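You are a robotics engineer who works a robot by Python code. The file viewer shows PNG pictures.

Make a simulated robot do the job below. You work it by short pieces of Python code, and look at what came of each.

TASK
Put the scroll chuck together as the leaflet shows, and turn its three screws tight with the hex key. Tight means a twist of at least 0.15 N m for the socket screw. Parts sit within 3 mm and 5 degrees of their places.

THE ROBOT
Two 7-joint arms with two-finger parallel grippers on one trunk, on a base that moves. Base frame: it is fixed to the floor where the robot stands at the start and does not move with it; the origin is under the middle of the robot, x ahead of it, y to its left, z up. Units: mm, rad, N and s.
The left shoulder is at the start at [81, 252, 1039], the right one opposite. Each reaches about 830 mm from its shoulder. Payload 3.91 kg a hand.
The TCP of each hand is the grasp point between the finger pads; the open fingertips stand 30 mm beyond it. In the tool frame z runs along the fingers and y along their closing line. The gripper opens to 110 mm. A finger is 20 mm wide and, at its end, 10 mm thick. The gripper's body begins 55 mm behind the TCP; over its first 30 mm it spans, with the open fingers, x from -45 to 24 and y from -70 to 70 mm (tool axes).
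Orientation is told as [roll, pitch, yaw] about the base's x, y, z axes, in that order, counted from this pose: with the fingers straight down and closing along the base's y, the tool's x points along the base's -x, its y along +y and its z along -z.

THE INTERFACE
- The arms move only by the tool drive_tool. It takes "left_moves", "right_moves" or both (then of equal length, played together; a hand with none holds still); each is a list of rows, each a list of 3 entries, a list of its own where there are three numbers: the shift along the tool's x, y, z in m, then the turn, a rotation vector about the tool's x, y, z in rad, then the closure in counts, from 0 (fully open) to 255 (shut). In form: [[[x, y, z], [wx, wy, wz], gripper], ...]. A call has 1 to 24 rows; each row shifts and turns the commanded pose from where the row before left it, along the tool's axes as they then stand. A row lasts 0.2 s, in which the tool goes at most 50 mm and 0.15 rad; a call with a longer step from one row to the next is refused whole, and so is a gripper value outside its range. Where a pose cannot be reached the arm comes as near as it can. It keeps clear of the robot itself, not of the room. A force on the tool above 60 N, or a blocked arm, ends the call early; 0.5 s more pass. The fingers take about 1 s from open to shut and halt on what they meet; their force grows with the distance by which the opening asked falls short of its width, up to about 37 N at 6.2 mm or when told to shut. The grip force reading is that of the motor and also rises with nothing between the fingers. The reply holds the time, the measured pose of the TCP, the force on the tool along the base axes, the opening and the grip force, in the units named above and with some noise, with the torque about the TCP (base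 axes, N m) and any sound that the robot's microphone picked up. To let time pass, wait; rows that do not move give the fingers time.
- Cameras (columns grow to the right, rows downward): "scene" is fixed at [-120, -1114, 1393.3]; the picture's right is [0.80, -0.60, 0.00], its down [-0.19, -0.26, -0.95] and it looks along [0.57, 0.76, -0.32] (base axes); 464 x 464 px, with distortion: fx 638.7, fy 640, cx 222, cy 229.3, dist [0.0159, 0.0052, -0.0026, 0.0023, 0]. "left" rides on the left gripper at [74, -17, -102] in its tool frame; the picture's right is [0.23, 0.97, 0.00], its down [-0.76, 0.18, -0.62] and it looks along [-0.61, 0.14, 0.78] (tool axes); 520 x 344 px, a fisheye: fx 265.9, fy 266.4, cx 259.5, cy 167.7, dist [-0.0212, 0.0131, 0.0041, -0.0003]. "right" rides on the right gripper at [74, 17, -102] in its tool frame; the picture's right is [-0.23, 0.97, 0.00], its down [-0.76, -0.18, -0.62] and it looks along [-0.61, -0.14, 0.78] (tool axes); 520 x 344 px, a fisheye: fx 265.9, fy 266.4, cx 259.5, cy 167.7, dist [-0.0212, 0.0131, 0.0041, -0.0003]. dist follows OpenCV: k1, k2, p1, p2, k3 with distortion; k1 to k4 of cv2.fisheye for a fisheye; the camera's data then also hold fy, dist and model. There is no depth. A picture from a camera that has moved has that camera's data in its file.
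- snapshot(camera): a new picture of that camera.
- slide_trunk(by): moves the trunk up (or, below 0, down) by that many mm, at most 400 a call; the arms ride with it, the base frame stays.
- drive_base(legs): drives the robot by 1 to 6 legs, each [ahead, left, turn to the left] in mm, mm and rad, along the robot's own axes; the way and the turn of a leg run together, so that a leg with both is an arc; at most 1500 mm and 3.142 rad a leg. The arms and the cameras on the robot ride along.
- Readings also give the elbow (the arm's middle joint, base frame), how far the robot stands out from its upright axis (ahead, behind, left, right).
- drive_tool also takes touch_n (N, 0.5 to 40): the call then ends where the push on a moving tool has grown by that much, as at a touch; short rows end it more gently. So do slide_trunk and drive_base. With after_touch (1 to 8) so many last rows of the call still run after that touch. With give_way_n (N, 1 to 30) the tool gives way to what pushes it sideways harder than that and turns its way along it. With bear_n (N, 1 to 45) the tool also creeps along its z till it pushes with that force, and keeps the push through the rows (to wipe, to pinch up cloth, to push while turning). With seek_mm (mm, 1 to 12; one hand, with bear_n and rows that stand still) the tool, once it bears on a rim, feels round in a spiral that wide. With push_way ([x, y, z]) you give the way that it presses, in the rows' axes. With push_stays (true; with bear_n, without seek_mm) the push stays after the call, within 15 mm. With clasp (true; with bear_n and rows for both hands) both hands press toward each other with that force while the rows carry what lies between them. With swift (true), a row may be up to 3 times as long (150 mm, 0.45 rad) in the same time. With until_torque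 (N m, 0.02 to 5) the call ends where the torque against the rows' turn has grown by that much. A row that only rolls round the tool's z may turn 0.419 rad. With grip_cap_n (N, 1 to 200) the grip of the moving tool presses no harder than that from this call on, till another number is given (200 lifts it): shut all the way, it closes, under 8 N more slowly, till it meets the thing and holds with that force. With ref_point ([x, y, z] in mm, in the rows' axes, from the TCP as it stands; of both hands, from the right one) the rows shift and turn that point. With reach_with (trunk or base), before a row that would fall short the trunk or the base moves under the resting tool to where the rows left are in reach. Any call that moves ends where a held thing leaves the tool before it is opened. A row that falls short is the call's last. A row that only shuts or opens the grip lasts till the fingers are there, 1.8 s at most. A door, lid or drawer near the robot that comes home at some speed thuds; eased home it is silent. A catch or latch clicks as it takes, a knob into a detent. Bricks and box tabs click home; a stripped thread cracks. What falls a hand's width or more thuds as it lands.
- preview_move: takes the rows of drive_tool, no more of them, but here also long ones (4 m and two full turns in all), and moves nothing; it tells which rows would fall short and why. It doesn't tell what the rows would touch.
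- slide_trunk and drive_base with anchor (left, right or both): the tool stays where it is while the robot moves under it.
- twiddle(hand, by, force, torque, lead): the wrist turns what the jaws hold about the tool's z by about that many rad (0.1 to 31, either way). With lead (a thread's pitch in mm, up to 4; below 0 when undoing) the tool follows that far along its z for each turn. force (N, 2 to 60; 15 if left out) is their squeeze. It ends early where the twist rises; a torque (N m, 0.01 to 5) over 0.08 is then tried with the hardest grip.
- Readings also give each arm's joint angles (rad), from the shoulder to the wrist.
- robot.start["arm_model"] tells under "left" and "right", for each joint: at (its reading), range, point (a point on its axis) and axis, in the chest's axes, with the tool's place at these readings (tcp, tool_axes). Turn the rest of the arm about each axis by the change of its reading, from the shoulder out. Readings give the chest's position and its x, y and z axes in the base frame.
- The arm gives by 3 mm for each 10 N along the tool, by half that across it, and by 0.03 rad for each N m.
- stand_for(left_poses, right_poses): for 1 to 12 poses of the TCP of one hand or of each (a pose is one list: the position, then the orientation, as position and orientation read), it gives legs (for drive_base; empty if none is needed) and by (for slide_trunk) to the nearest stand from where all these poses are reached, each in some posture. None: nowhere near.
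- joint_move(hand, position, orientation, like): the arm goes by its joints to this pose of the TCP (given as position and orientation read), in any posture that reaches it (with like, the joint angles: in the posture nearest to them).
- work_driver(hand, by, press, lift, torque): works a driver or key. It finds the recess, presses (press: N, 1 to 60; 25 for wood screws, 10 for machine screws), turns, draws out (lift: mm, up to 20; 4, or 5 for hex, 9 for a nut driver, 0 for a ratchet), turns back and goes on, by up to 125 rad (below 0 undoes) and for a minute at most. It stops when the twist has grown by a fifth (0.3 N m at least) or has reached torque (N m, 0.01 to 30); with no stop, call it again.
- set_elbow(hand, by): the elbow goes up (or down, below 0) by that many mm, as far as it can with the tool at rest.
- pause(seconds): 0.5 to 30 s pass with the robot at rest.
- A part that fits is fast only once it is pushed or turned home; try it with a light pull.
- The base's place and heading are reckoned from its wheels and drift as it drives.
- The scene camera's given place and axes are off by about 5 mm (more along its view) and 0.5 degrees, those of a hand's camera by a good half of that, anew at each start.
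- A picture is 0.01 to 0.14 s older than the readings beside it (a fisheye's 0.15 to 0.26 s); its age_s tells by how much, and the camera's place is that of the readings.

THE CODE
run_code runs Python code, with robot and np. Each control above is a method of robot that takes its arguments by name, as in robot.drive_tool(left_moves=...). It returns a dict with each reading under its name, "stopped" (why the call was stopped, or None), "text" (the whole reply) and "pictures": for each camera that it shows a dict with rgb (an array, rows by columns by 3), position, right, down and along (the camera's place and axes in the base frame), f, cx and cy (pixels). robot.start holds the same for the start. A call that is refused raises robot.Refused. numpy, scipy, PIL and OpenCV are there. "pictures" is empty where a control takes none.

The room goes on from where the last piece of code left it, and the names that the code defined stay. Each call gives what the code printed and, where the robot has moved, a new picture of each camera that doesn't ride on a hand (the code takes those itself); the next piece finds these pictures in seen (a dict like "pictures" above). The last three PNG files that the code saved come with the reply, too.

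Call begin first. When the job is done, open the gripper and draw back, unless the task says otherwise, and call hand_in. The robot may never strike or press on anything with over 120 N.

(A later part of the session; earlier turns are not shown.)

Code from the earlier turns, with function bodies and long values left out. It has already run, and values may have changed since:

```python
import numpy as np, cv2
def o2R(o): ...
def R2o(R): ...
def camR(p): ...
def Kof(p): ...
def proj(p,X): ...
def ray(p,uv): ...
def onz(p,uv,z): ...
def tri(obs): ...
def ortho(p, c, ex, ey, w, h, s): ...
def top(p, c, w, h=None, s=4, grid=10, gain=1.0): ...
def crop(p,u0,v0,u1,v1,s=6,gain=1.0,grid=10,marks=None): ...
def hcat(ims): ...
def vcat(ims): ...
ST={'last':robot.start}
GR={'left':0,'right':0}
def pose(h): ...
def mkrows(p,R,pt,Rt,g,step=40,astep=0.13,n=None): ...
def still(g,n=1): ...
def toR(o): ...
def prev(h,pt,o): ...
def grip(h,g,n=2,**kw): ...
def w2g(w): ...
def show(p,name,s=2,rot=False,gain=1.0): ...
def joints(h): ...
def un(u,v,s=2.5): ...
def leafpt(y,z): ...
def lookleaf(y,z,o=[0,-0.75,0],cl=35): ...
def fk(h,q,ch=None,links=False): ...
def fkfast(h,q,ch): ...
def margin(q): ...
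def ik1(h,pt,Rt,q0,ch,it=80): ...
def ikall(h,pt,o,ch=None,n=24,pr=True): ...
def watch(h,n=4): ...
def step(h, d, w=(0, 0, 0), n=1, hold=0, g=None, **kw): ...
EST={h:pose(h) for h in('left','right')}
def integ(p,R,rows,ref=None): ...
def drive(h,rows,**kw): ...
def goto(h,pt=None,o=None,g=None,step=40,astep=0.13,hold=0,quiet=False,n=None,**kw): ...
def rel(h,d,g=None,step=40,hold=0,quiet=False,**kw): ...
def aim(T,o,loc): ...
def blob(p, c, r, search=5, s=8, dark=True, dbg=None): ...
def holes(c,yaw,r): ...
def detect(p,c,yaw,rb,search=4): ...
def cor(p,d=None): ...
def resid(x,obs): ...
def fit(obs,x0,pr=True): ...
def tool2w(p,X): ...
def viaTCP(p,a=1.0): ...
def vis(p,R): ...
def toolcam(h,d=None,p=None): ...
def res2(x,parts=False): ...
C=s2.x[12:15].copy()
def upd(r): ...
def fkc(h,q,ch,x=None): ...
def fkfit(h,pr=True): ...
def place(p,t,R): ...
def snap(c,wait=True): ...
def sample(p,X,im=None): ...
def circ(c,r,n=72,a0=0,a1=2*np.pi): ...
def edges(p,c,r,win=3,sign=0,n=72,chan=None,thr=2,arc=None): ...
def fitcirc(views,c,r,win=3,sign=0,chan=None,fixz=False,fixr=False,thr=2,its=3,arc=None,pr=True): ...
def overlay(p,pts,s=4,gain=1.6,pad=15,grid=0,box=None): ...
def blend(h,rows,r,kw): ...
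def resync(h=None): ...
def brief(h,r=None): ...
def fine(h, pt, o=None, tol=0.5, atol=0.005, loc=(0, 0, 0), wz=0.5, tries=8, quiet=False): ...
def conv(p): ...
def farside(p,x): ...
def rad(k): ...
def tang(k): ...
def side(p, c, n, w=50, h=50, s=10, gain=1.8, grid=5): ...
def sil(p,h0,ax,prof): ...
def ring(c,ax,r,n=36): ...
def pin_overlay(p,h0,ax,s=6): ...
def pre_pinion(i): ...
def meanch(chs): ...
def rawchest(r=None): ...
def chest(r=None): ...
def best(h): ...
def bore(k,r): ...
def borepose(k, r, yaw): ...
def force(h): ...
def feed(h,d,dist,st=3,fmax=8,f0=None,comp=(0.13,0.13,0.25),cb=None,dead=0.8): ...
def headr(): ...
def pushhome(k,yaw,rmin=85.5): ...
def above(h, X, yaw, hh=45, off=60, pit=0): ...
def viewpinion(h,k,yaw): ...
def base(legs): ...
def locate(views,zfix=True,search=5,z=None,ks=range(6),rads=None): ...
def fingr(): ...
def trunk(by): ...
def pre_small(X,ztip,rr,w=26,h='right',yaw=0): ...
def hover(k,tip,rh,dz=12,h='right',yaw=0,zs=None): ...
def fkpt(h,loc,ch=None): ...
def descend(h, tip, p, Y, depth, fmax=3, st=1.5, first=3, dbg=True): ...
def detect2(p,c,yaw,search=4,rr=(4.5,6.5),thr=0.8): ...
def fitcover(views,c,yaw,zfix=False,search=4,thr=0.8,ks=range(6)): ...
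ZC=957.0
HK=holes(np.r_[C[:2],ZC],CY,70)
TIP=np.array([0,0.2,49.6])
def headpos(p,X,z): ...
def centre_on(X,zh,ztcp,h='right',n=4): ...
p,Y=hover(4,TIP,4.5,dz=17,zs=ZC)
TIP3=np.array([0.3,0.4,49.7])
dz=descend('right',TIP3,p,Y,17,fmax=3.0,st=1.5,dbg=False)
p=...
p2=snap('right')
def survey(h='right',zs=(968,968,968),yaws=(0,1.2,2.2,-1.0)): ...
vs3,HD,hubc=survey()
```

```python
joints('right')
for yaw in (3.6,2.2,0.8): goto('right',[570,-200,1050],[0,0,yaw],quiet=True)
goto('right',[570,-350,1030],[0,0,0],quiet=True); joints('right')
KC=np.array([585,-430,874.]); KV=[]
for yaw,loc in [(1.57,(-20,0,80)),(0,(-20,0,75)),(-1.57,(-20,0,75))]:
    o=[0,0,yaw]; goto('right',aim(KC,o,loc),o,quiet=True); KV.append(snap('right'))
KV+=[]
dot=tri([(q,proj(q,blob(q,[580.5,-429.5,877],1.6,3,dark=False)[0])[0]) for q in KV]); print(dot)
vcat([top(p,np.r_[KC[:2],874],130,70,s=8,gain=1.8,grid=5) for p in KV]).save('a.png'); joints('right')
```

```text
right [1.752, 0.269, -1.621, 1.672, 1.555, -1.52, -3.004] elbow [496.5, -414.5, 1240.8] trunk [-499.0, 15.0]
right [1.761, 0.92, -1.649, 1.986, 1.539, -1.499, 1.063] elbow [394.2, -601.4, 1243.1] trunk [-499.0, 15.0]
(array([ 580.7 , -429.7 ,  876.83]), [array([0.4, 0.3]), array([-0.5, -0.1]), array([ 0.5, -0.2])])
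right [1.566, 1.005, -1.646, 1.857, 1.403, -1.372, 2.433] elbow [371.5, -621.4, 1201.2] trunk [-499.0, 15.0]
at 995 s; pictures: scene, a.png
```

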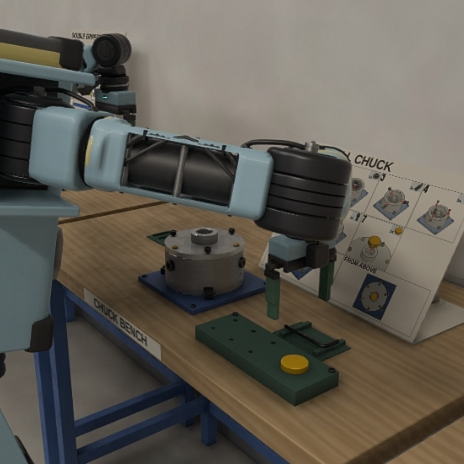

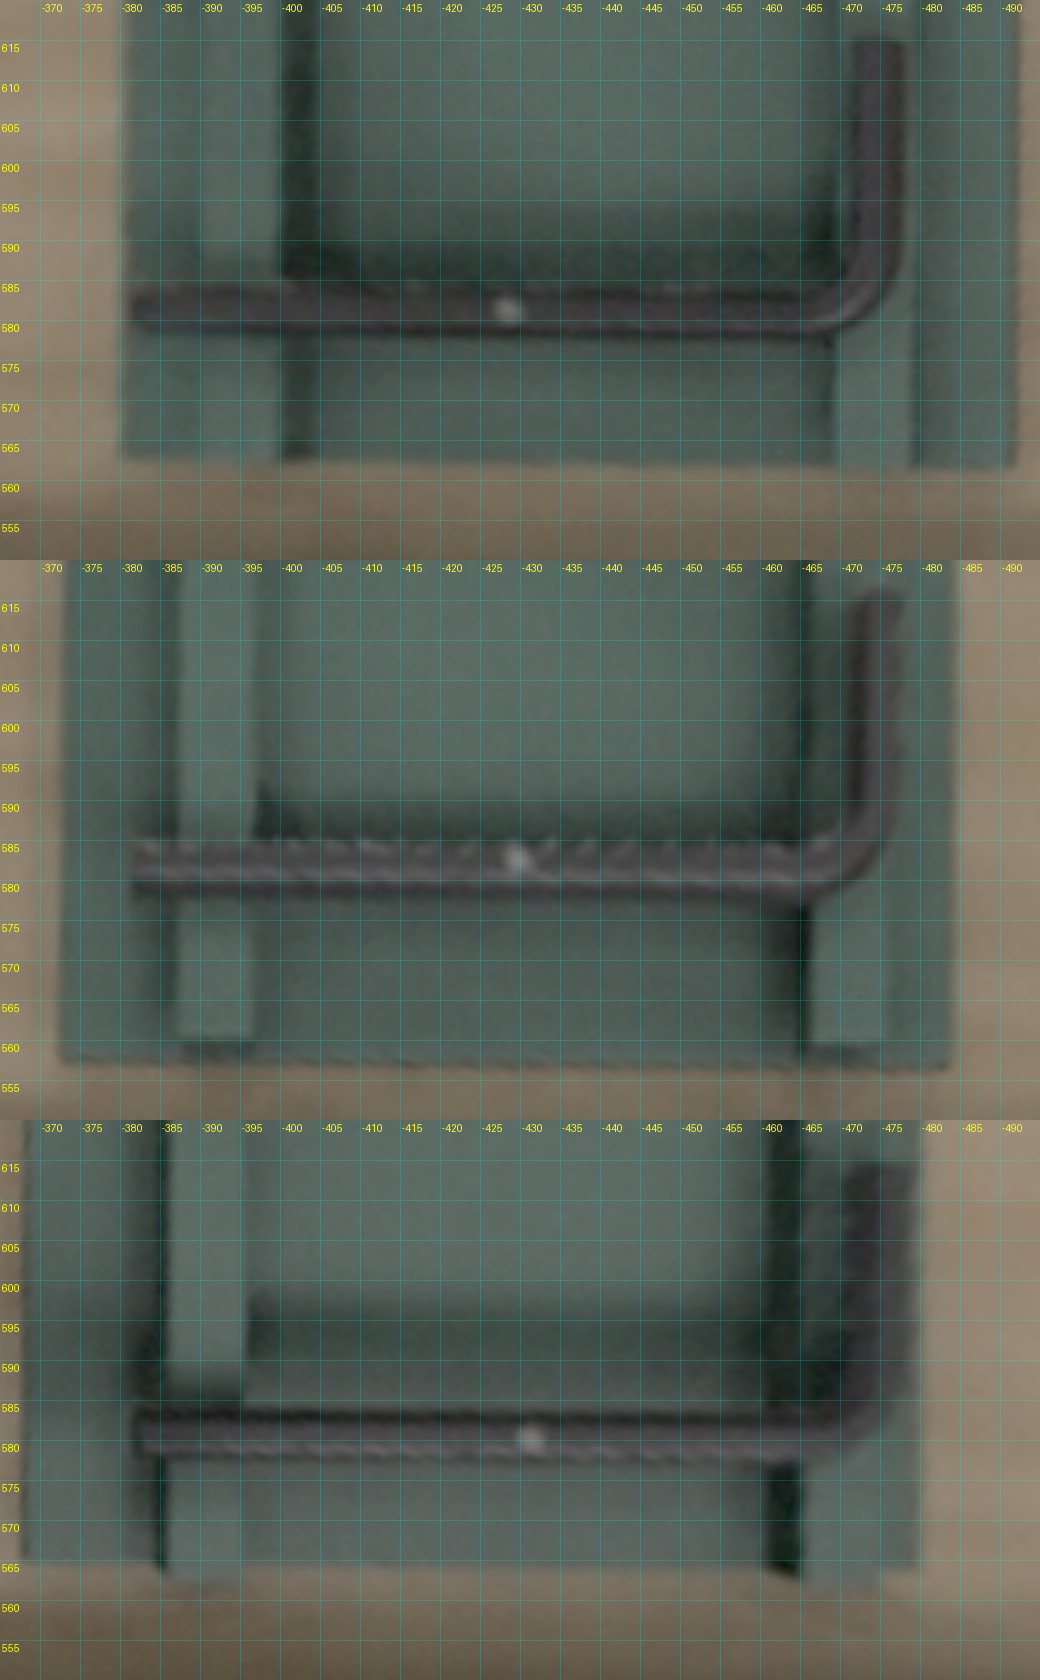

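```python
K0=np.array([580.3,-474.6,873.8]); Ka=np.array([0.0095,1,0]); Kb=np.array([1,-0.0095,0])
def keypts(K0,a,b,n=10):
    return np.array([K0+a*s for s in np.linspace(8,93,n)]+[K0+b*s for s in (10,18,26,35)])
s_=0.5**0.5
RRh=np.array([[0,-s_,-s_],[-1,0,0],[0,s_,-s_]]).T; RLh=np.array([[-1,0,0],[0,s_,-s_],[0,-s_,-s_]]).T
print(np.linalg.det(RRh),np.linalg.det(RLh),R2o(RRh),R2o(RLh))
Kh=np.array([510,-70,1085.]); ah=RLh[:,2]
TRh=Kh+64*ah-23*RRh[:,2]
for h,T,R,q0 in (('right',TRh,RRh,[1.6,0.8,-1.6,2,1.5,-1.5,-0.5]),('left',Kh,RLh,[1.6,0.8,-1.6,2,1.5,-1.5,1]),('left',Kh-60*ah,RLh,[1.6,0.8,-1.6,2,1.5,-1.5,1])):
    q,e,P=ik1(h,T,R,q0,chest()); print(h,q,round(e,2),P[3].round())
for k in (0,2,4):
    q,e,P=ik1('left',HD[k][:3]+[0,0,98],o2R([0,0,0]),[1.6,0.3,-1.6,1.6,1.5,-1.5,1],chest()); print(k,q,round(e,2),P[3].round()); 
    prev('left',HD[k][:3]+[0,0,98],[0,0,0])
oK=[0,0,-np.pi/2-0.0095]; TK=K0+64*Ka+[0,0,23]
goto('right',TK+[0,0,40],oK,g=w2g(24),quiet=True); fine('right',TK+[0,0,20],oK)
goto('right',TK,oK,step=5,touch_n=4,quiet=True); fine('right',TK,oK,atol=0.004); brief('right')
p=snap('right'); overlay(p,[keypts(K0,Ka,Kb),dot[0]],s=6,gain=2,pad=30).save('a.png')
```

```text
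1.0 1.0 [ 0.   -0.79  1.57] [-0.79  0.    0.  ]
right [ 1.38  0.74 -1.32  2.16  1.51 -0.95 -0.25] 0.0 [ 419. -558. 1153.]
left [ 1.44  0.76 -1.29  2.19  1.57 -0.97  1.35] 0.0 [ 425.  357. 1171.]
left [ 1.49  0.88 -1.21  2.22  1.74 -1.04  1.27] 0.0 [ 402.  388. 1195.]
0 [ 1.86  0.06 -1.69  1.22  1.7  -1.5   1.15] 0.0 [ 507.  138. 1274.]
every row is in reach
2 [ 1.93  0.34 -1.73  1.83  1.7  -1.43  1.47] 0.0 [ 494.  232. 1295.]
every row is in reach
4 [ 1.9  -0.02 -1.69  1.5   1.72 -1.46  1.51] 0.0 [ 503.  113. 1288.]
every row is in reach
fine 2 err [-0.36  0.21 -0.27] ang [-1.25 -3.53 -2.35]
fine 7 err [-0.2   0.14 -0.25] ang [-1.22 -3.73 -0.77]
right t 1004.5 pos [ 581.1 -410.7  897. ] ori [-0.004  0.001 -1.58 ] F [0.5, -0.4, -0.1] T [0.0, 0.01, 0.0] w 24.2 gf 0.1 stop None
at 1005 s; pictures: scene, a.png
```

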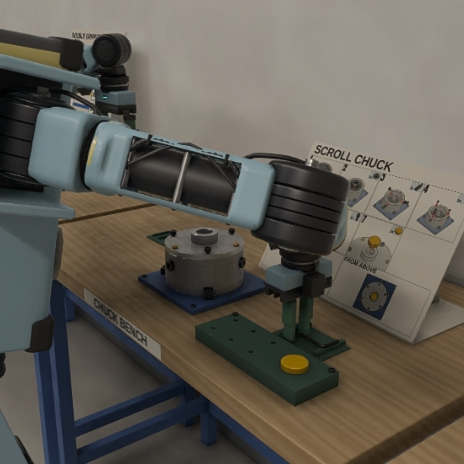

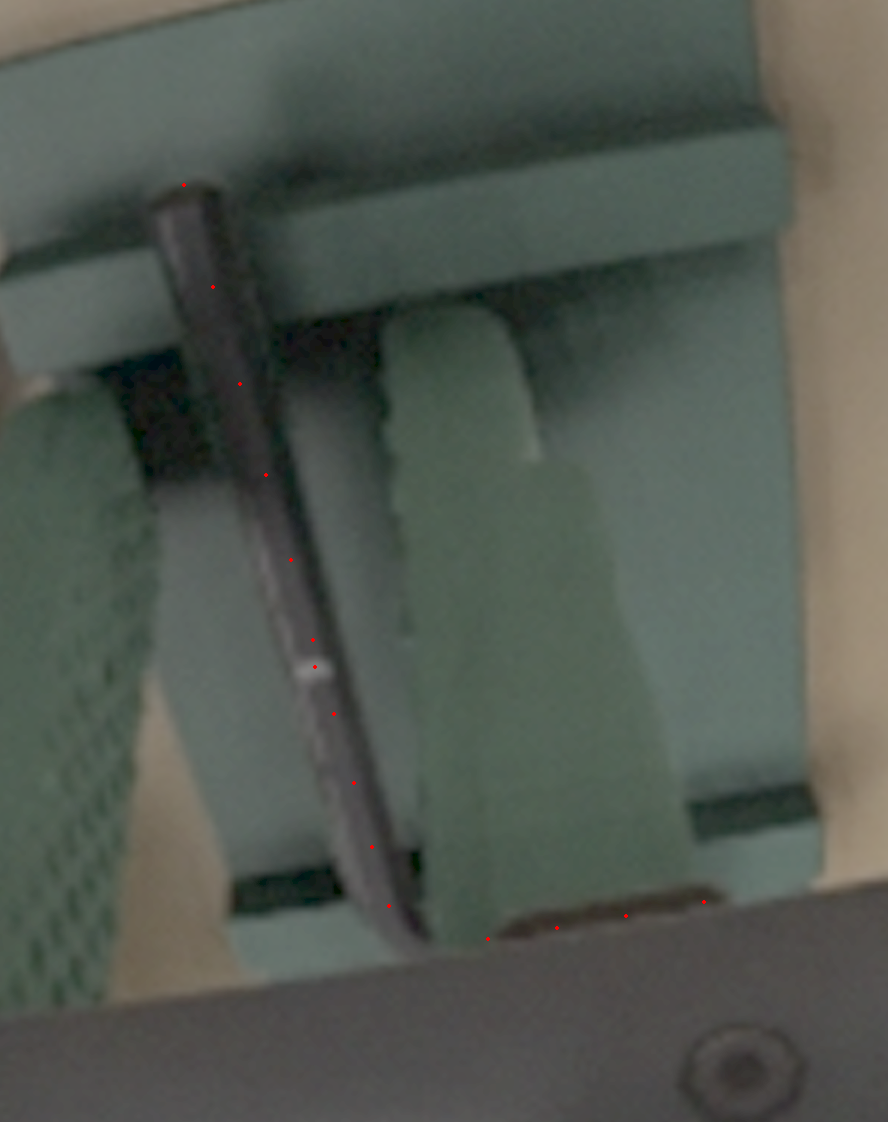

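```python
drive('right',still(w2g(12),1)); grip('right',255,n=3); KG=snap('right'); t,R=KG['tcp']; KPICK=(t.copy(),R.copy())
KR=(R.T@(K0-t),R.T@Ka,R.T@Kb); print(KR)
rel('right',[0,0,12],step=4,hold=2); rel('right',[0,0,130],step=30,hold=2)
p=snap('right'); t,R=p['tcp']
hcat([overlay(q,[keypts(q['tcp'][0]+q['tcp'][1]@KR[0],q['tcp'][1]@KR[1],q['tcp'][1]@KR[2])],s=5,gain=2,pad=25) for q in (KG,p)]).save('a.png')
```

```text
right t 1006.6 pos [ 580.9 -410.6  897.1] ori [-0.004  0.001 -1.578] F [0.15, 0.13, 0.05] T [0.0, -0.01, 0.0] w 5.7 gf 37.3 stop None
(array([-64.12,  -0.04,  23.3 ]), array([1., 0., 0.]), array([-0.,  1., -0.]))
right t 1008.2 pos [ 580.9 -411.8  907.9] ori [-0.004  0.001 -1.579] F [-0.14, 0.41, -0.05] T [0.03, 0.0, 0.0] w 5.7 gf 37.2 stop None
right t 1009.8 pos [ 581.1 -412.3 1039.4] ori [-0.004  0.001 -1.58 ] F [-0.35, -0.15, -0.26] T [0.01, -0.02, 0.0] w 5.7 gf 36.9 stop None
at 1010 s; pictures: scene, a.png
```

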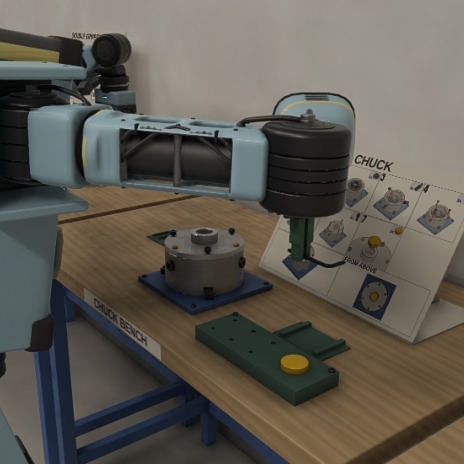

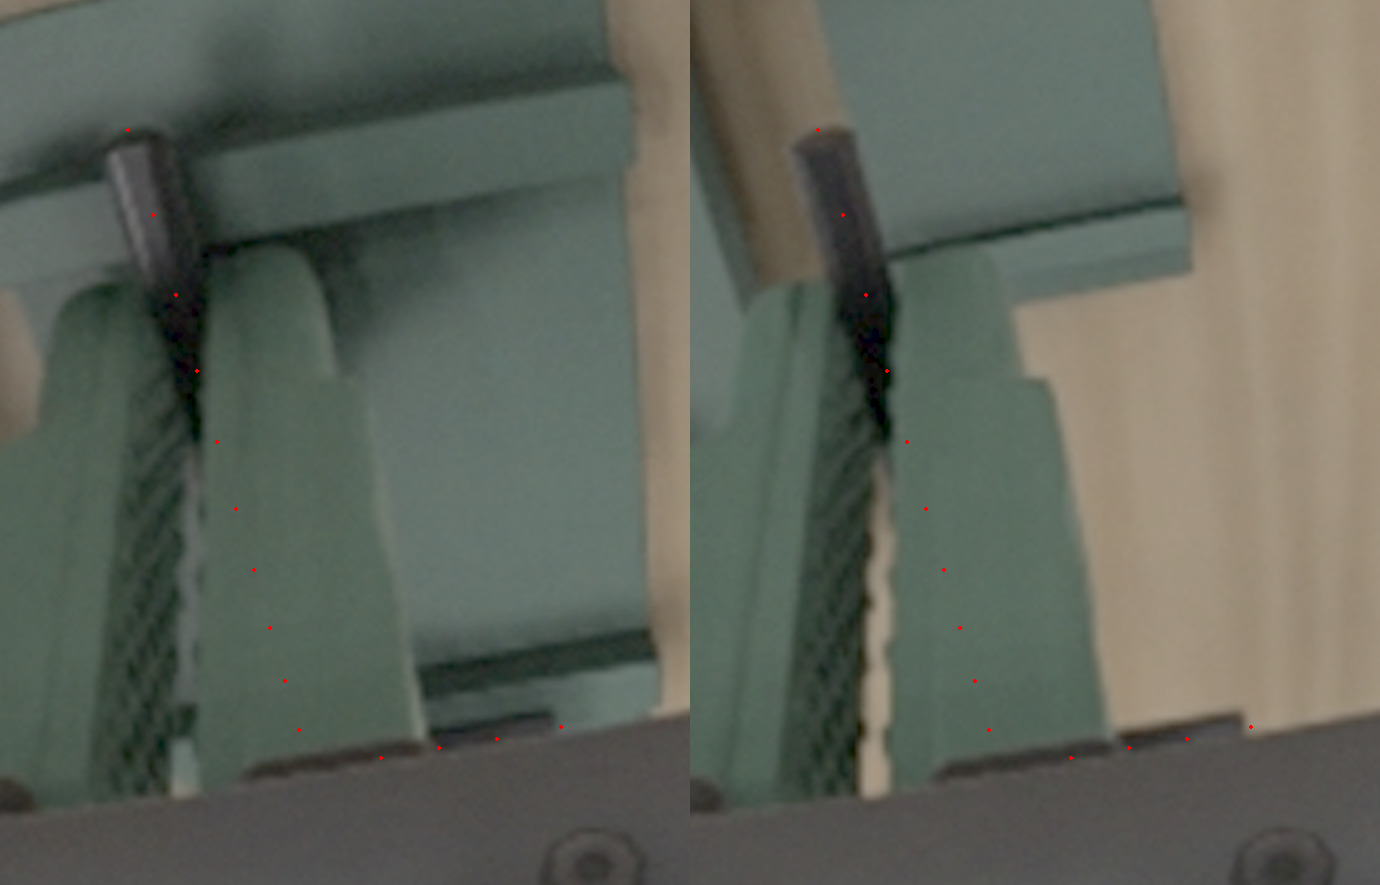

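```python
goto('right',[540,-350,1070],[0,0,0],quiet=True)
goto('right',[520,-280,1075],[0,0,np.pi/2],quiet=True)
fine('right',Kh,RRh,loc=KR[0],tol=0.8); joints('right')
goto('left',Kh-160*ah+[0,40,0],RLh,g=w2g(30),quiet=True)
goto('left',Kh-75*ah,RLh,quiet=True); joints('left')
def keyworld(h,KX):
    t,R=best(h); return t+R@KX[0],R@KX[1],R@KX[2]
pl=snap('left'); kw=keyworld('right',KR); print(kw)
overlay(pl,[keypts(*kw)],s=7,gain=2,pad=45).save('a.png'); show(pl,'b.png',2,True,1.4)
```

```text
fine 1 err [ 0.39 -0.52 -0.51] ang [ 0.71 -2.79 -0.33]
right [1.428, 0.747, -1.375, 2.161, 1.529, -0.909, -0.251] elbow [421.0, -561.6, 1163.2] trunk [-499.0, 15.0]
left [1.295, 0.819, -0.92, 2.217, 1.698, -1.239, 1.293] elbow [401.2, 373.5, 1151.4] trunk [-499.0, 15.0]
(array([ 509.83,  -69.89, 1085.32]), array([-0.01, -0.71, -0.71]), array([-1.  , -0.  ,  0.01]))
at 1022 s; pictures: scene, a.png, b.png
```

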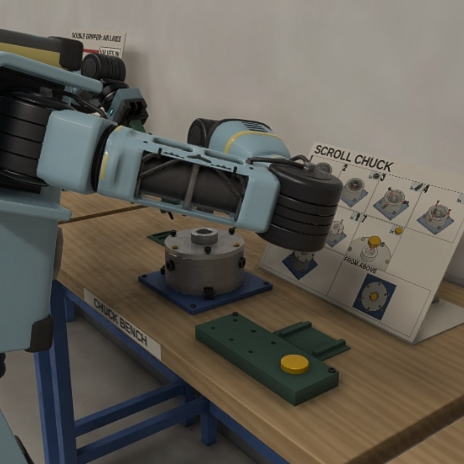

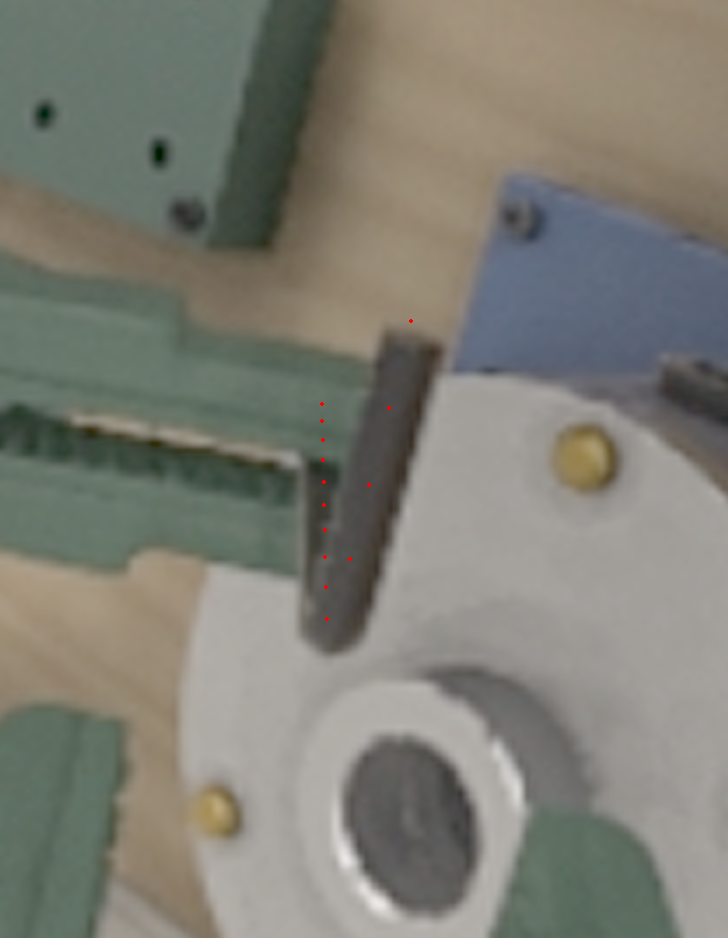

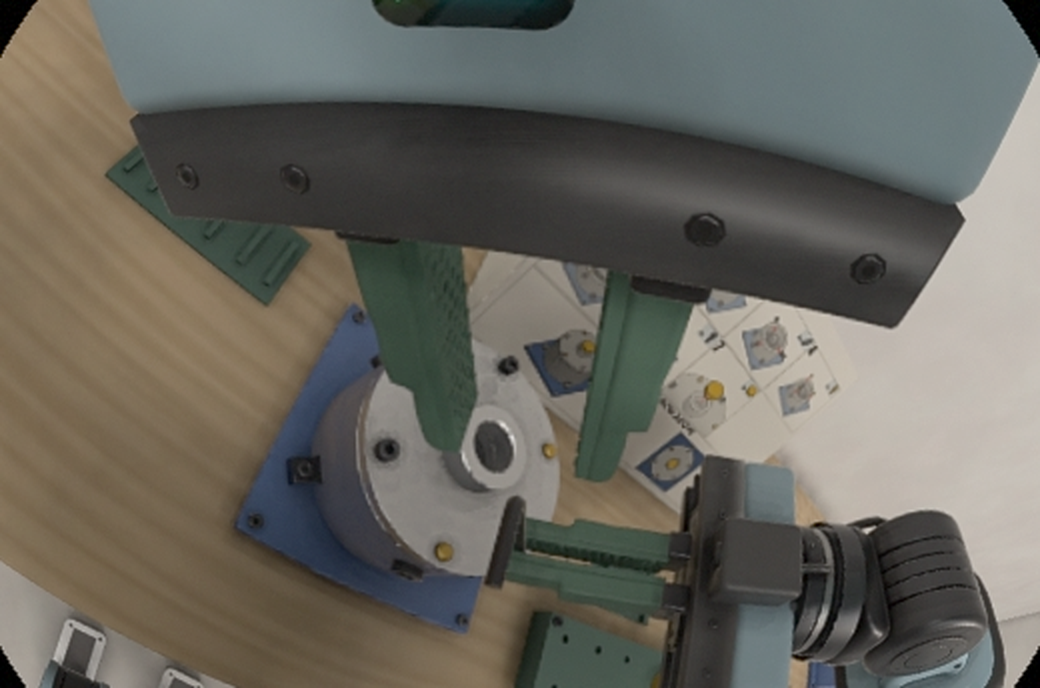

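```python
Kc,a_,b_=keyworld('right',KR); a_=a_/np.linalg.norm(a_); b_=b_-a_*(a_@b_); b_/=np.linalg.norm(b_)
RL=np.array([b_,np.cross(a_,b_),a_]).T; Kc=Kc+np.array([0.7,0,0])
fine('left',Kc,RL,loc=(0,0,42),tol=0.8)
goto('left',Kc+8*a_,RL,step=6,touch_n=3,quiet=True); fine('left',Kc,RL,loc=(0,0,-8),atol=0.003,wz=1); brief('left'); brief('right')
pl=snap('left'); pr=snap('right',False); kw=keyworld('right',KR)
hcat([overlay(pl,[keypts(*kw)],s=7,gain=2,pad=35,grid=10),overlay(pl,[tool2w(pl,keypts(np.array([0,0,-8.]),np.array([0,0,1.]),np.array([1.,0,0])))],s=7,gain=2,pad=35,grid=10)]).save('a.png'); show(pr,'b.png',2,True,1.4)
```

```text
fine 3 err [0.09 0.28 0.39] ang [-3.55 -3.63 -1.01]
fine 7 err [-0.1   0.42 -0.22] ang [1.7  2.37 1.13]
left t 1031.8 pos [ 510.6  -76.  1079.9] ori [-0.787  0.006 -0.   ] F [-0.1, -0.4, -0.9] T [0.01, -0.02, -0.02] w 29.9 gf 0.0 stop None
right t 1031.8 pos [ 509.8 -131.7 1056.8] ori [ 0.005 -0.784  1.567] F [-0.8, 0.3, -1.1] T [-0.01, 0.0, 0.02] w 5.7 gf 37.1 stop None
at 1032 s; pictures: scene, a.png, b.png
```

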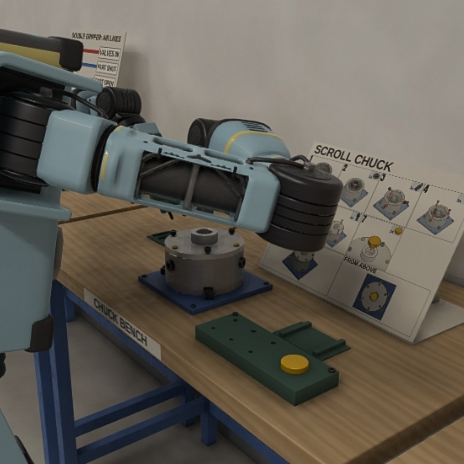

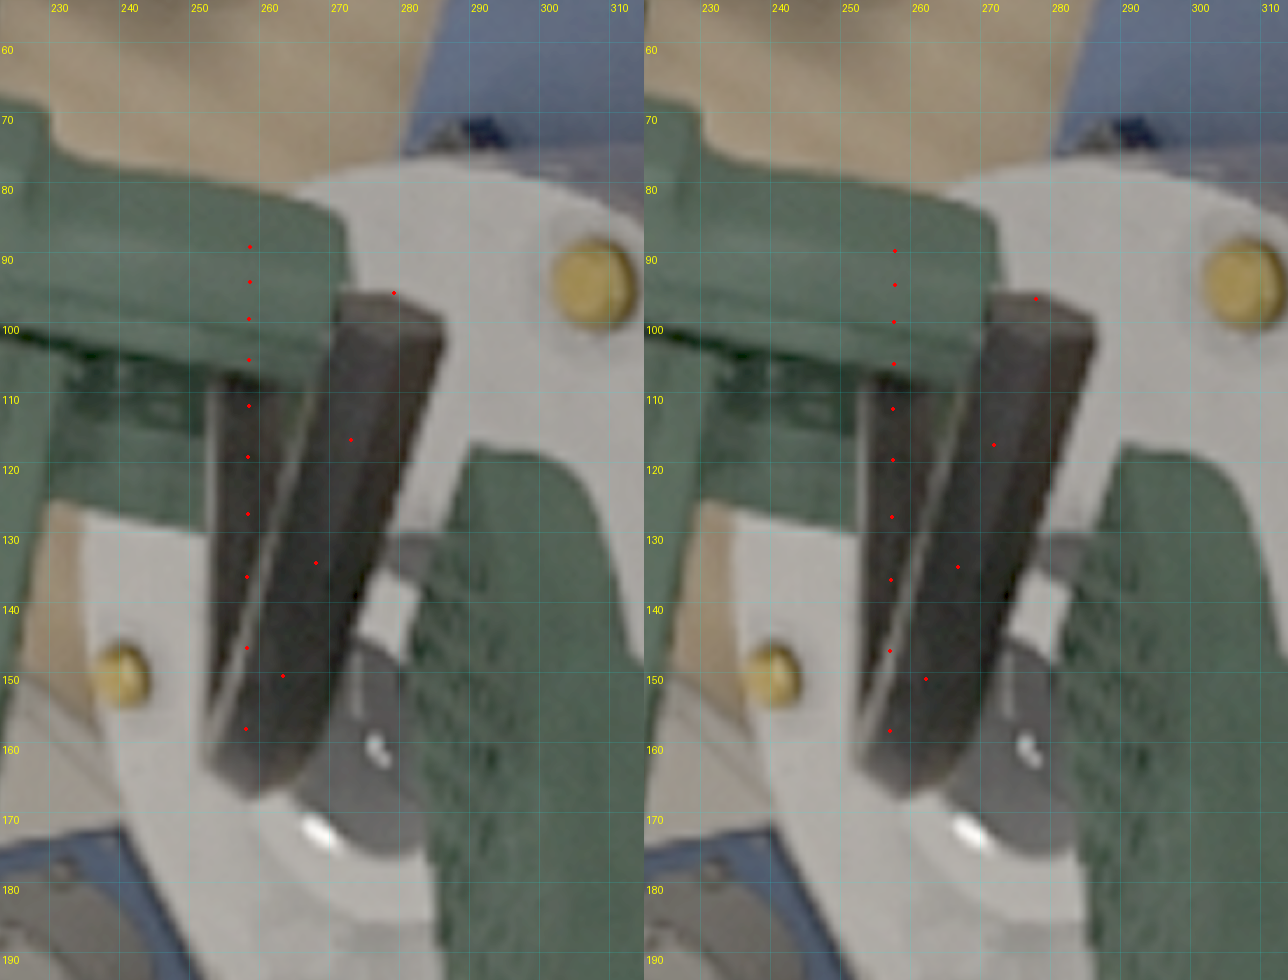

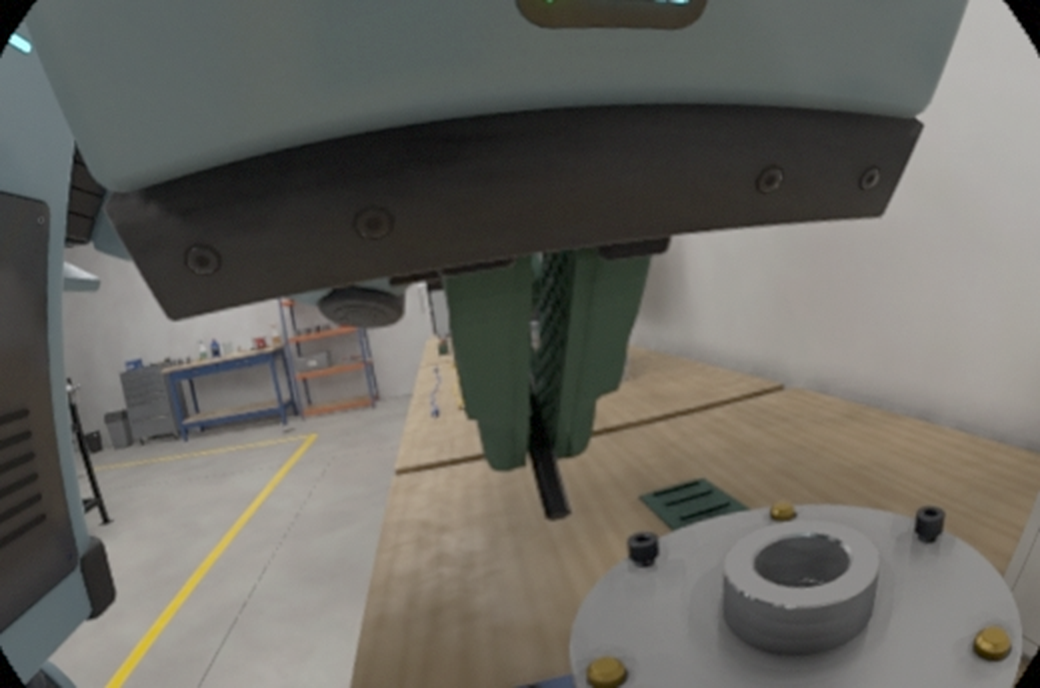

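```python
drive('left',still(w2g(12),1)); grip('left',255,n=3); brief('right')
HO={'left':best('left'),'right':best('right')}
drive('right',still(w2g(28),3)); brief('left'); resync('right')
rel('right',-RRh[:,2]*60,step=15,quiet=True)
pl=snap('left'); pr=snap('right',False)
KL=(np.array([0,0,-8.]),np.array([0,0,1.]),np.array([1.,0,0])); kw=keyworld('left',KL)
hcat([overlay(pl,[keypts(*kw)],s=7,gain=2,pad=35,grid=10),overlay(pr,[keypts(*kw)[3:10]],s=7,gain=2,pad=35,grid=10)]).save('a.png')
```

```text
left t 1034.3 pos [ 510.6  -75.9 1079.8] ori [-0.786  0.006  0.   ] F [-0.12, 0.13, -0.08] T [-0.01, 0.02, -0.01] w 5.5 gf 36.7 stop None
right t 1034.3 pos [ 509.7 -131.9 1056.6] ori [ 0.005 -0.783  1.567] F [0.03, -0.34, -0.18] T [-0.03, 0.03, 0.0] w 5.7 gf 37.4 stop None
left t 1035.3 pos [ 510.6  -76.  1079.9] ori [-0.787  0.006 -0.   ] F [-0.06, -0.09, -0.02] T [0.04, 0.0, 0.03] w 5.5 gf 36.4 stop None
at 1037 s; pictures: scene, a.png
```

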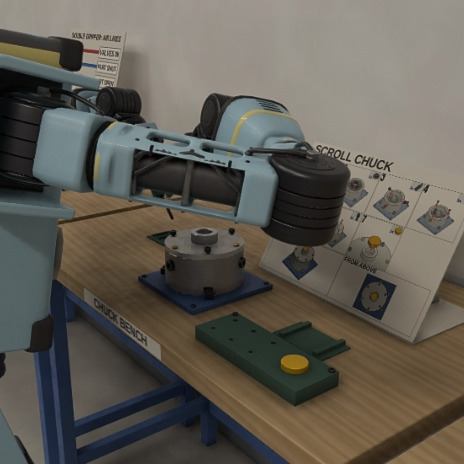

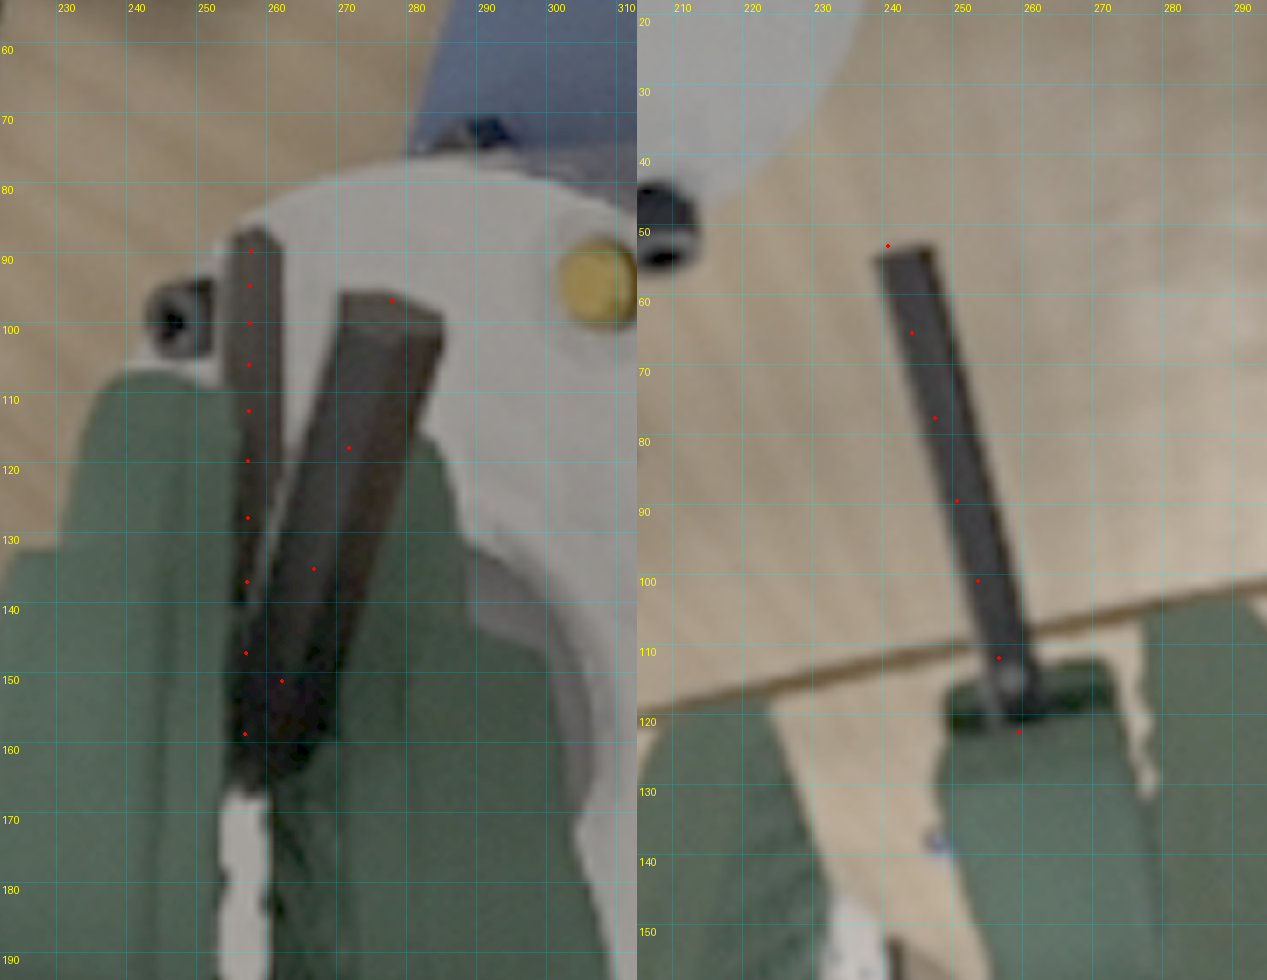

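```python
goto('right',[560,-390,1040],RRh,quiet=True)
KT=np.array([0,0.2,84.7]); resync('left')
goto('left',[560,-60,1110],[0,0,0],quiet=True)
def overscrew(k,zh,dz=22,yaw=0):
    X=np.r_[HD[k][:2],zh]; o=[0,0,yaw]
    goto('left',aim(X+[0,0,40],o,KT),o,quiet=True)
    fine('left',X+[0,0,dz],o,loc=KT,atol=0.004); p=snap('left'); t,R=p['tcp']
    c=headpos(p,X,zh); print('head',c,'tip',t+R@KT)
    crop(p,230,55,290,125,s=11,gain=2,marks=proj(p,np.vstack([circ(c[:3],6.5,16),c[:3],t+R@KT]))).save('a.png')
    return p,c[:3]
p,Y=overscrew(0,968.8); joints('left')
```

```text
fine 7 err [ 0.84  0.98 -0.74] ang [ 0.18 -0.77  4.23]
head [ 657.35 -130.41  968.8     3.17] tip [ 656.92 -131.64  990.84]
left [1.728, 0.052, -1.459, 1.208, 1.504, -1.663, 1.15] elbow [507.9, 136.3, 1239.8] trunk [-499.0, 15.0]
at 1048 s; pictures: scene, a.png
```

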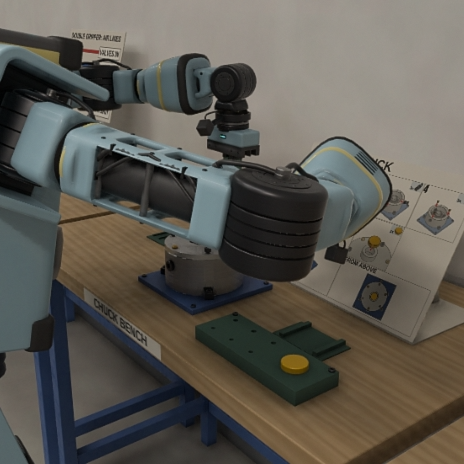

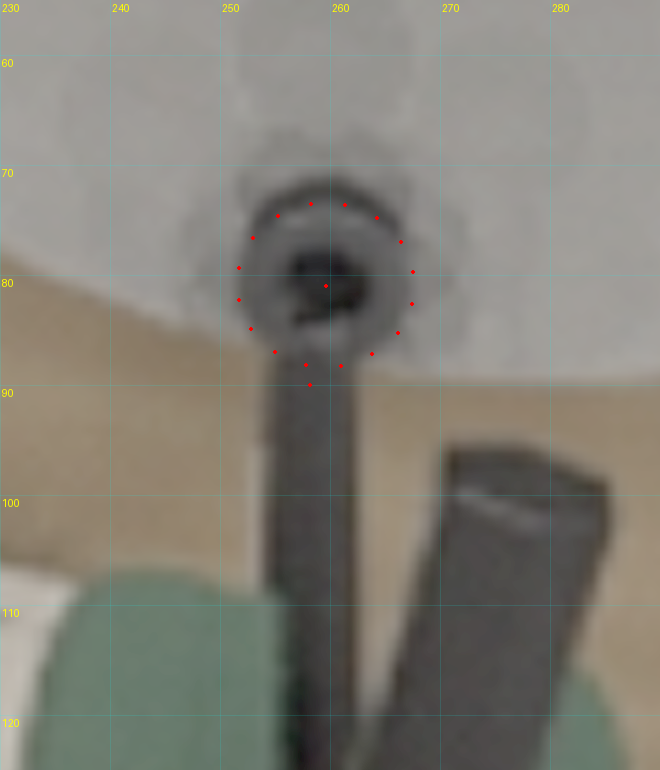

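```python
def settip(h,tip,p,Y,dz=6,tol=0.5):
    t,R=p['tcp']; c0=p['ch'][0]; ch=lambda:(c0,rawchest()[1])
    off=(t+R@tip)-fkpt(h,tip,ch()); cur=lambda:fkpt(h,tip,ch())+off; T=Y+[0,0,dz]
    e=T-cur(); step(h,[e[0]*0.8,e[1]*0.8,e[2]],n=3,hold=1)
    for i in range(10):
        e=T-cur()
        if np.linalg.norm(e[:2])<tol and abs(e[2])<1.2: break
        step(h,0.6*e,hold=1)
    print('tip err',T-cur())
settip('left',KT,p,Y); brief('left')
r=upd(robot.work_driver(hand='left',by=32,press=10,lift=5,torque=0.3)); resync('left'); print(r['text'])
brief('left'); t,R=best('left'); print('tip',t+R@KT)
p=snap('left'); t,R=p['tcp']; crop(p,220,55,300,135,s=9,gain=2,marks=proj(p,np.vstack([circ(np.r_[Y[:2],965],6.5,16),t+R@KT]))).save('a.png')
```

```text
tip err [ 0.47 -0.14 -0.16]
left t 1049.2 pos [ 657.  -130.7 1059.7] ori [-0.001  0.002 -0.004] F [0.3, -0.6, 0.0] T [0.05, 0.01, 0.03] w 5.5 gf 37.3 stop None
  !! turned : 14.957
time_s: 1112.0
left_position: [659.8, -131.1, 1056.5]
left_orientation: [-0.012, -0.005, 2.934]
left_wrist_force: [0.3, -0.2, -0.3]
left_torque: [0.03, 0.02, 0.04]
left_gripper_width: 5.5
left_grip_force: 37.2
left_joint angles: [1.632, 0.04, -1.372, 1.196, 1.379, -1.716, -2.213]
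left_elbow: [504.3, 132.2, 1211.4]
right_position: [558.3, -388.3, 1039.6]
right_orientation: [-0.006, -0.784, 1.573]
right_wrist_force: [0.2, -1.4, 0.5]
right_torque: [0.03, -0.02, -0.01]
right_gripper_width: 27.7
right_grip_force: 0.0
right_joint angles: [1.276, 1.269, -1.215, 1.871, 2.121, -1.126, -1.185]
right_elbow: [284.2, -662.8, 1195.8]
trunk travel left (down, up): [-500.0, 15.0]
robot x, y, heading: [153.9, -103.2, -0.003]
stands out: [605.0, 280.0, 313.0, 632.0]
chest position: [151.0, -102.3, 1250.4]
chest axes: [[0.9825, -0.005, -0.1863], [0.0051, 1.0, 0.0], [0.1863, -0.0009, 0.9825]]
turned: 14.957
left t 1112.0 pos [ 659.8 -130.1 1056. ] ori [-0.012 -0.005  2.934] F [0.3, -0.2, -0.3] T [0.03, 0.02, 0.04] w 5.5 gf 37.2 stop None
tip [ 659.59 -129.18  971.35]
at 1113 s; pictures: scene, a.png
```

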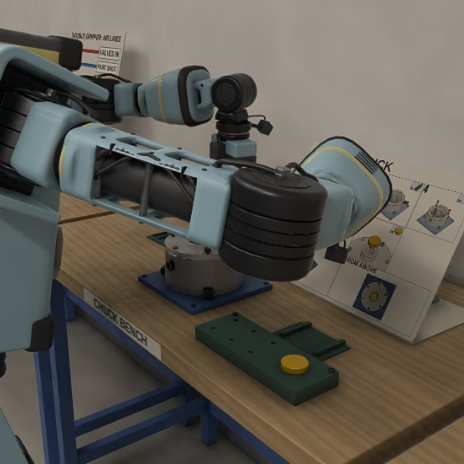

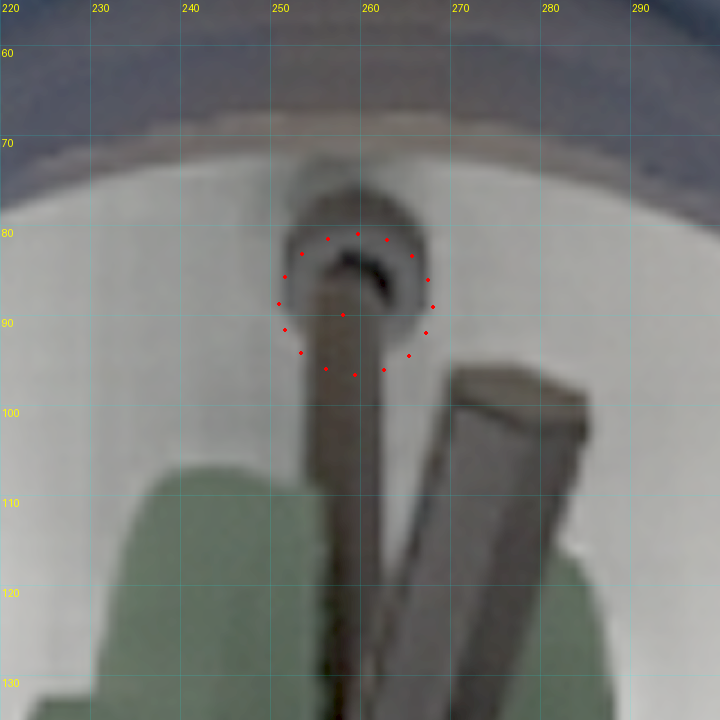

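```python
def unwind(h='left',to=0.0):
    # turns by joint 7's reading so that the wrist does not go the wrong way round
    for i in range(4):
        p,R=EST[h]; yaw=R2o(R)[2]; q7=ST['last'][h+'_joint angles'][6]
        d=(to-yaw+np.pi)%(2*np.pi)-np.pi; sg=1 if h=='left' else -1
        if q7+sg*d>2.95: d-=sg*2*np.pi
        if q7+sg*d<-2.95: d+=sg*2*np.pi
        if abs(d)<0.02: break
        goto(h,p,[0,0,yaw+np.clip(d,-2,2)],quiet=True)
rel('left',[0,0,22],step=8,quiet=True); pa=snap('left'); ca=headpos(pa,HD[0],965.5); print(ca)
unwind(); p,Y=overscrew(0,965.5,dz=30); joints('left')
hcat([crop(q,235,55,290,125,s=11,gain=2,marks=proj(q,np.vstack([circ(c[:3],6.5,16),tool2w(q,KT)]))) for q,c in ((pa,ca),(p,Y))]).save('a.png')
print(tri([(pa,proj(pa,ca[:3])[0]),(p,proj(p,Y)[0])]))
```

```text
[ 659.06 -130.62  965.5     3.36]
fine 7 err [-0.6 -0.4 -0.2] ang [ 1.43 -0.83 -1.64]
head [ 658.78 -130.67  965.5     3.21] tip [ 658.87 -130.03  995.9 ]
left [1.611, 0.03, -1.26, 1.206, 1.321, -1.799, 1.133] elbow [508.4, 132.1, 1202.6] trunk [-500.0, 15.0]
(array([ 658.91, -130.63,  965.08]), [array([ 0., -0.]), array([0., 0.])])
at 1127 s; pictures: scene, a.png
```

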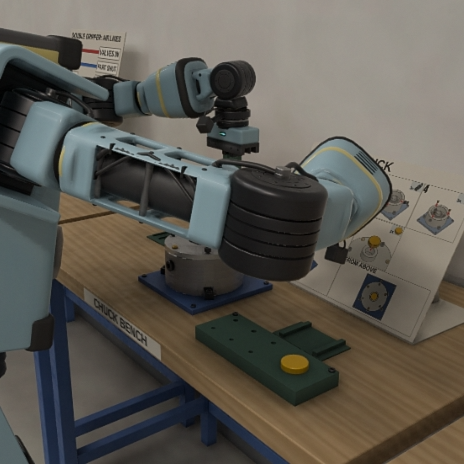

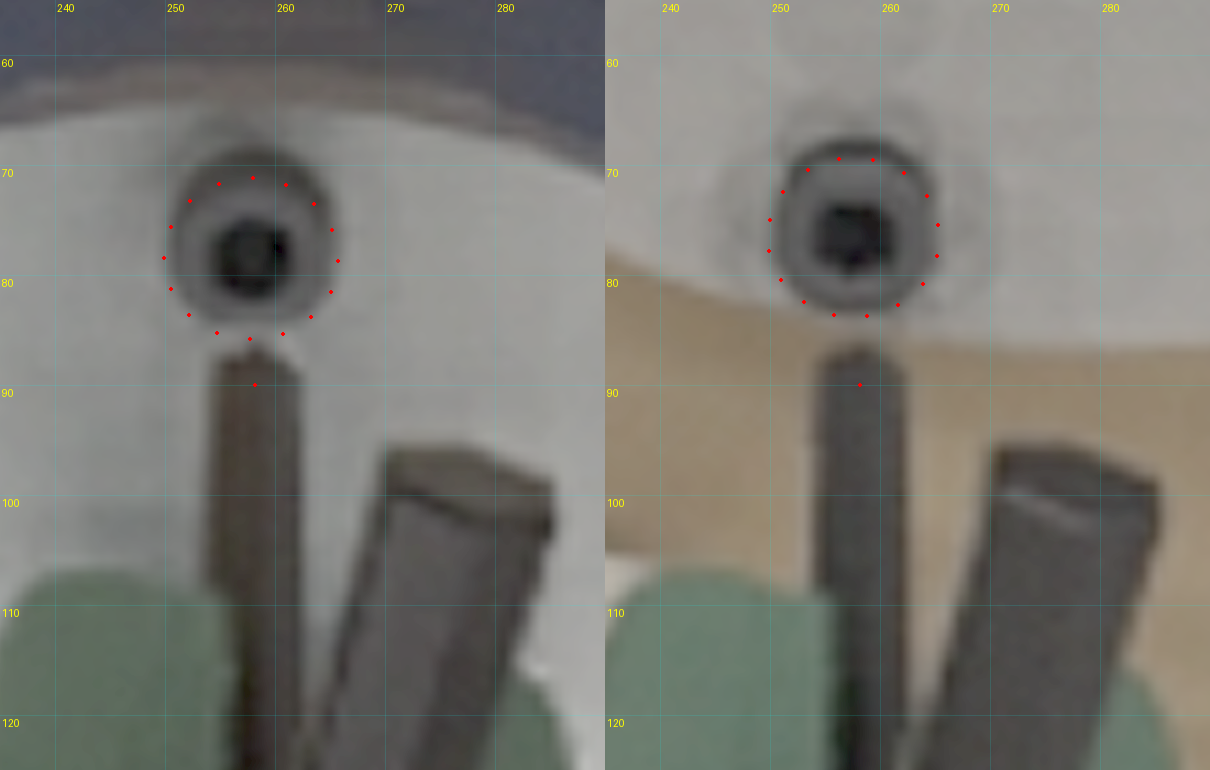

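```python
settip('left',KT,p,Y)
r=upd(robot.work_driver(hand='left',by=20,press=10,lift=5,torque=0.3)); resync('left'); print(r['text'].split('chest axes')[1])
brief('left'); t,R=best('left'); print('tip',t+R@KT); joints('left')
p=snap('left'); t,R=p['tcp']; crop(p,220,55,300,135,s=9,gain=2,marks=proj(p,np.vstack([circ(np.r_[Y[:2],965],6.5,16),t+R@KT]))).save('a.png')
```

```text
tip err [ 0.04  0.16 -0.5 ]
  !! turned : 3.595
: [[0.9822, -0.005, -0.1876], [0.0051, 1.0, 0.0], [0.1876, -0.0009, 0.9822]]
turned: 3.595
stopped: the grip bears no more twist
left t 1145.8 pos [ 659.1 -130.8 1044.7] ori [0.003 0.009 0.346] F [-0.9, 0.8, -1.1] T [0.05, 0.08, 0.03] w 5.5 gf 36.3 stop the grip bears no more twist
tip [ 658.2  -130.59  960.03]
left [1.52, 0.017, -1.222, 1.196, 1.222, -1.796, 1.449] elbow [498.8, 127.3, 1178.8] trunk [-500.0, 15.0]
at 1146 s; pictures: scene, a.png
```

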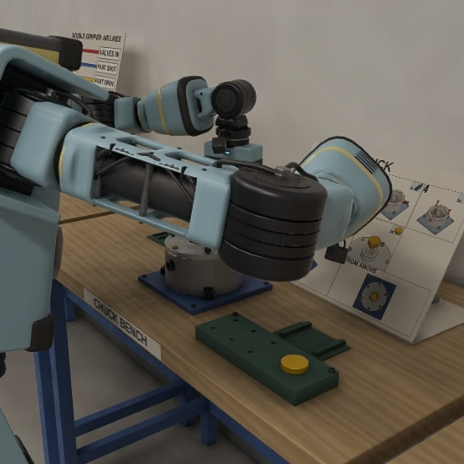

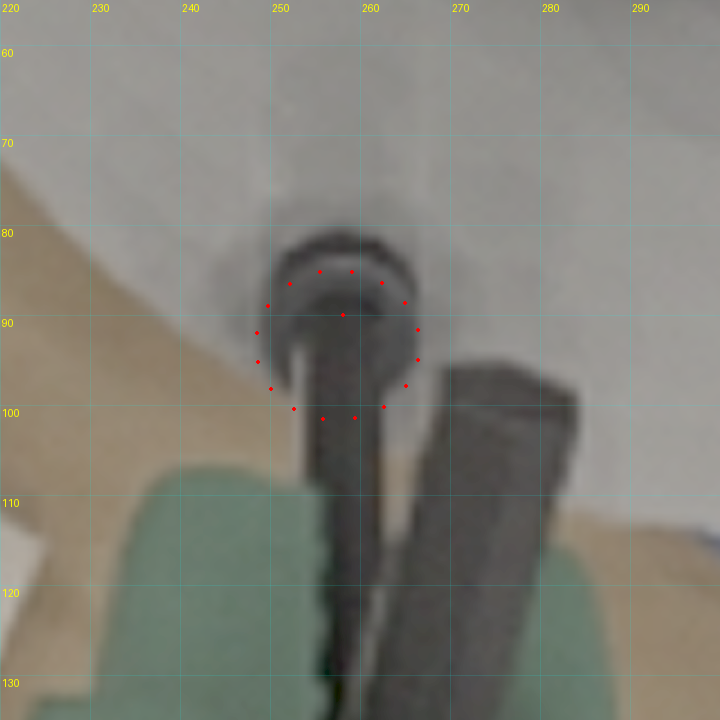

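```python
def tq(h,n=4):
    T=[];F=[]
    for i in range(n):
        r=upd(robot.pause(seconds=0.5)); T.append(r[h+'_torque']); F.append(r[h+'_mean force'])
    return np.mean(T,0),np.mean(F,0)
def armpos(p):
    # column of the short arm's right edge, rows 104..110
    g=p['rgb'].astype(float).mean(2)[103:110,272:292].mean(0); d=np.diff(g); j=np.abs(d).argmax(); w=np.abs(d[max(j-1,0):j+2]); return 272.5+max(j-1,0)+(w*np.arange(len(w))).sum()/w.sum()
def twist(h='left',lim=0.25,st=0.04,n=14):
    tot=0; out=[]
    for i in range(n):
        r=drive(h,[[[0,0,0],[0,0,st],255]]+still(255,1)); tot+=st
        T,F=tq(h,3); p=snap(h,False)
        print('%.2f yaw %.3f'%(tot,R2o(best(h)[1])[2]),'Tz %.3f'%T[2],'F',F.round(1),'w',r[h+'_gripper_width'],'gf',r[h+'_grip_force'],'arm %.1f'%armpos(p),r['stopped']); out.append(T[2])
        if T[2]>lim or r['stopped'] or r[h+'_gripper_width']>7.5: break
    return tot,out
print(tq('left'),armpos(p),armpos(pa))
tot,out=twist(n=8)
```

```text
(array([0.07, 0.08, 0.  ]), array([-0.89,  0.57, -0.44])) 283.5314026517795 284.73186608803474
0.04 yaw 0.301 Tz 0.000 F [-1.5  1.2 -0.5] w 5.5 gf 37.6 arm 283.7 None
0.08 yaw 0.270 Tz 0.167 F [-1.5  1.2 -0.2] w 5.5 gf 36.9 arm 283.3 None
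0.12 yaw 0.231 Tz 0.210 F [-0.9  0.9 -0.1] w 5.6 gf 37.1 arm 280.7 None
0.16 yaw 0.183 Tz 0.263 F [-2.3  1.4  2.7] w 5.7 gf 36.6 arm 279.7 None
at 1157 s; pictures: scene
```

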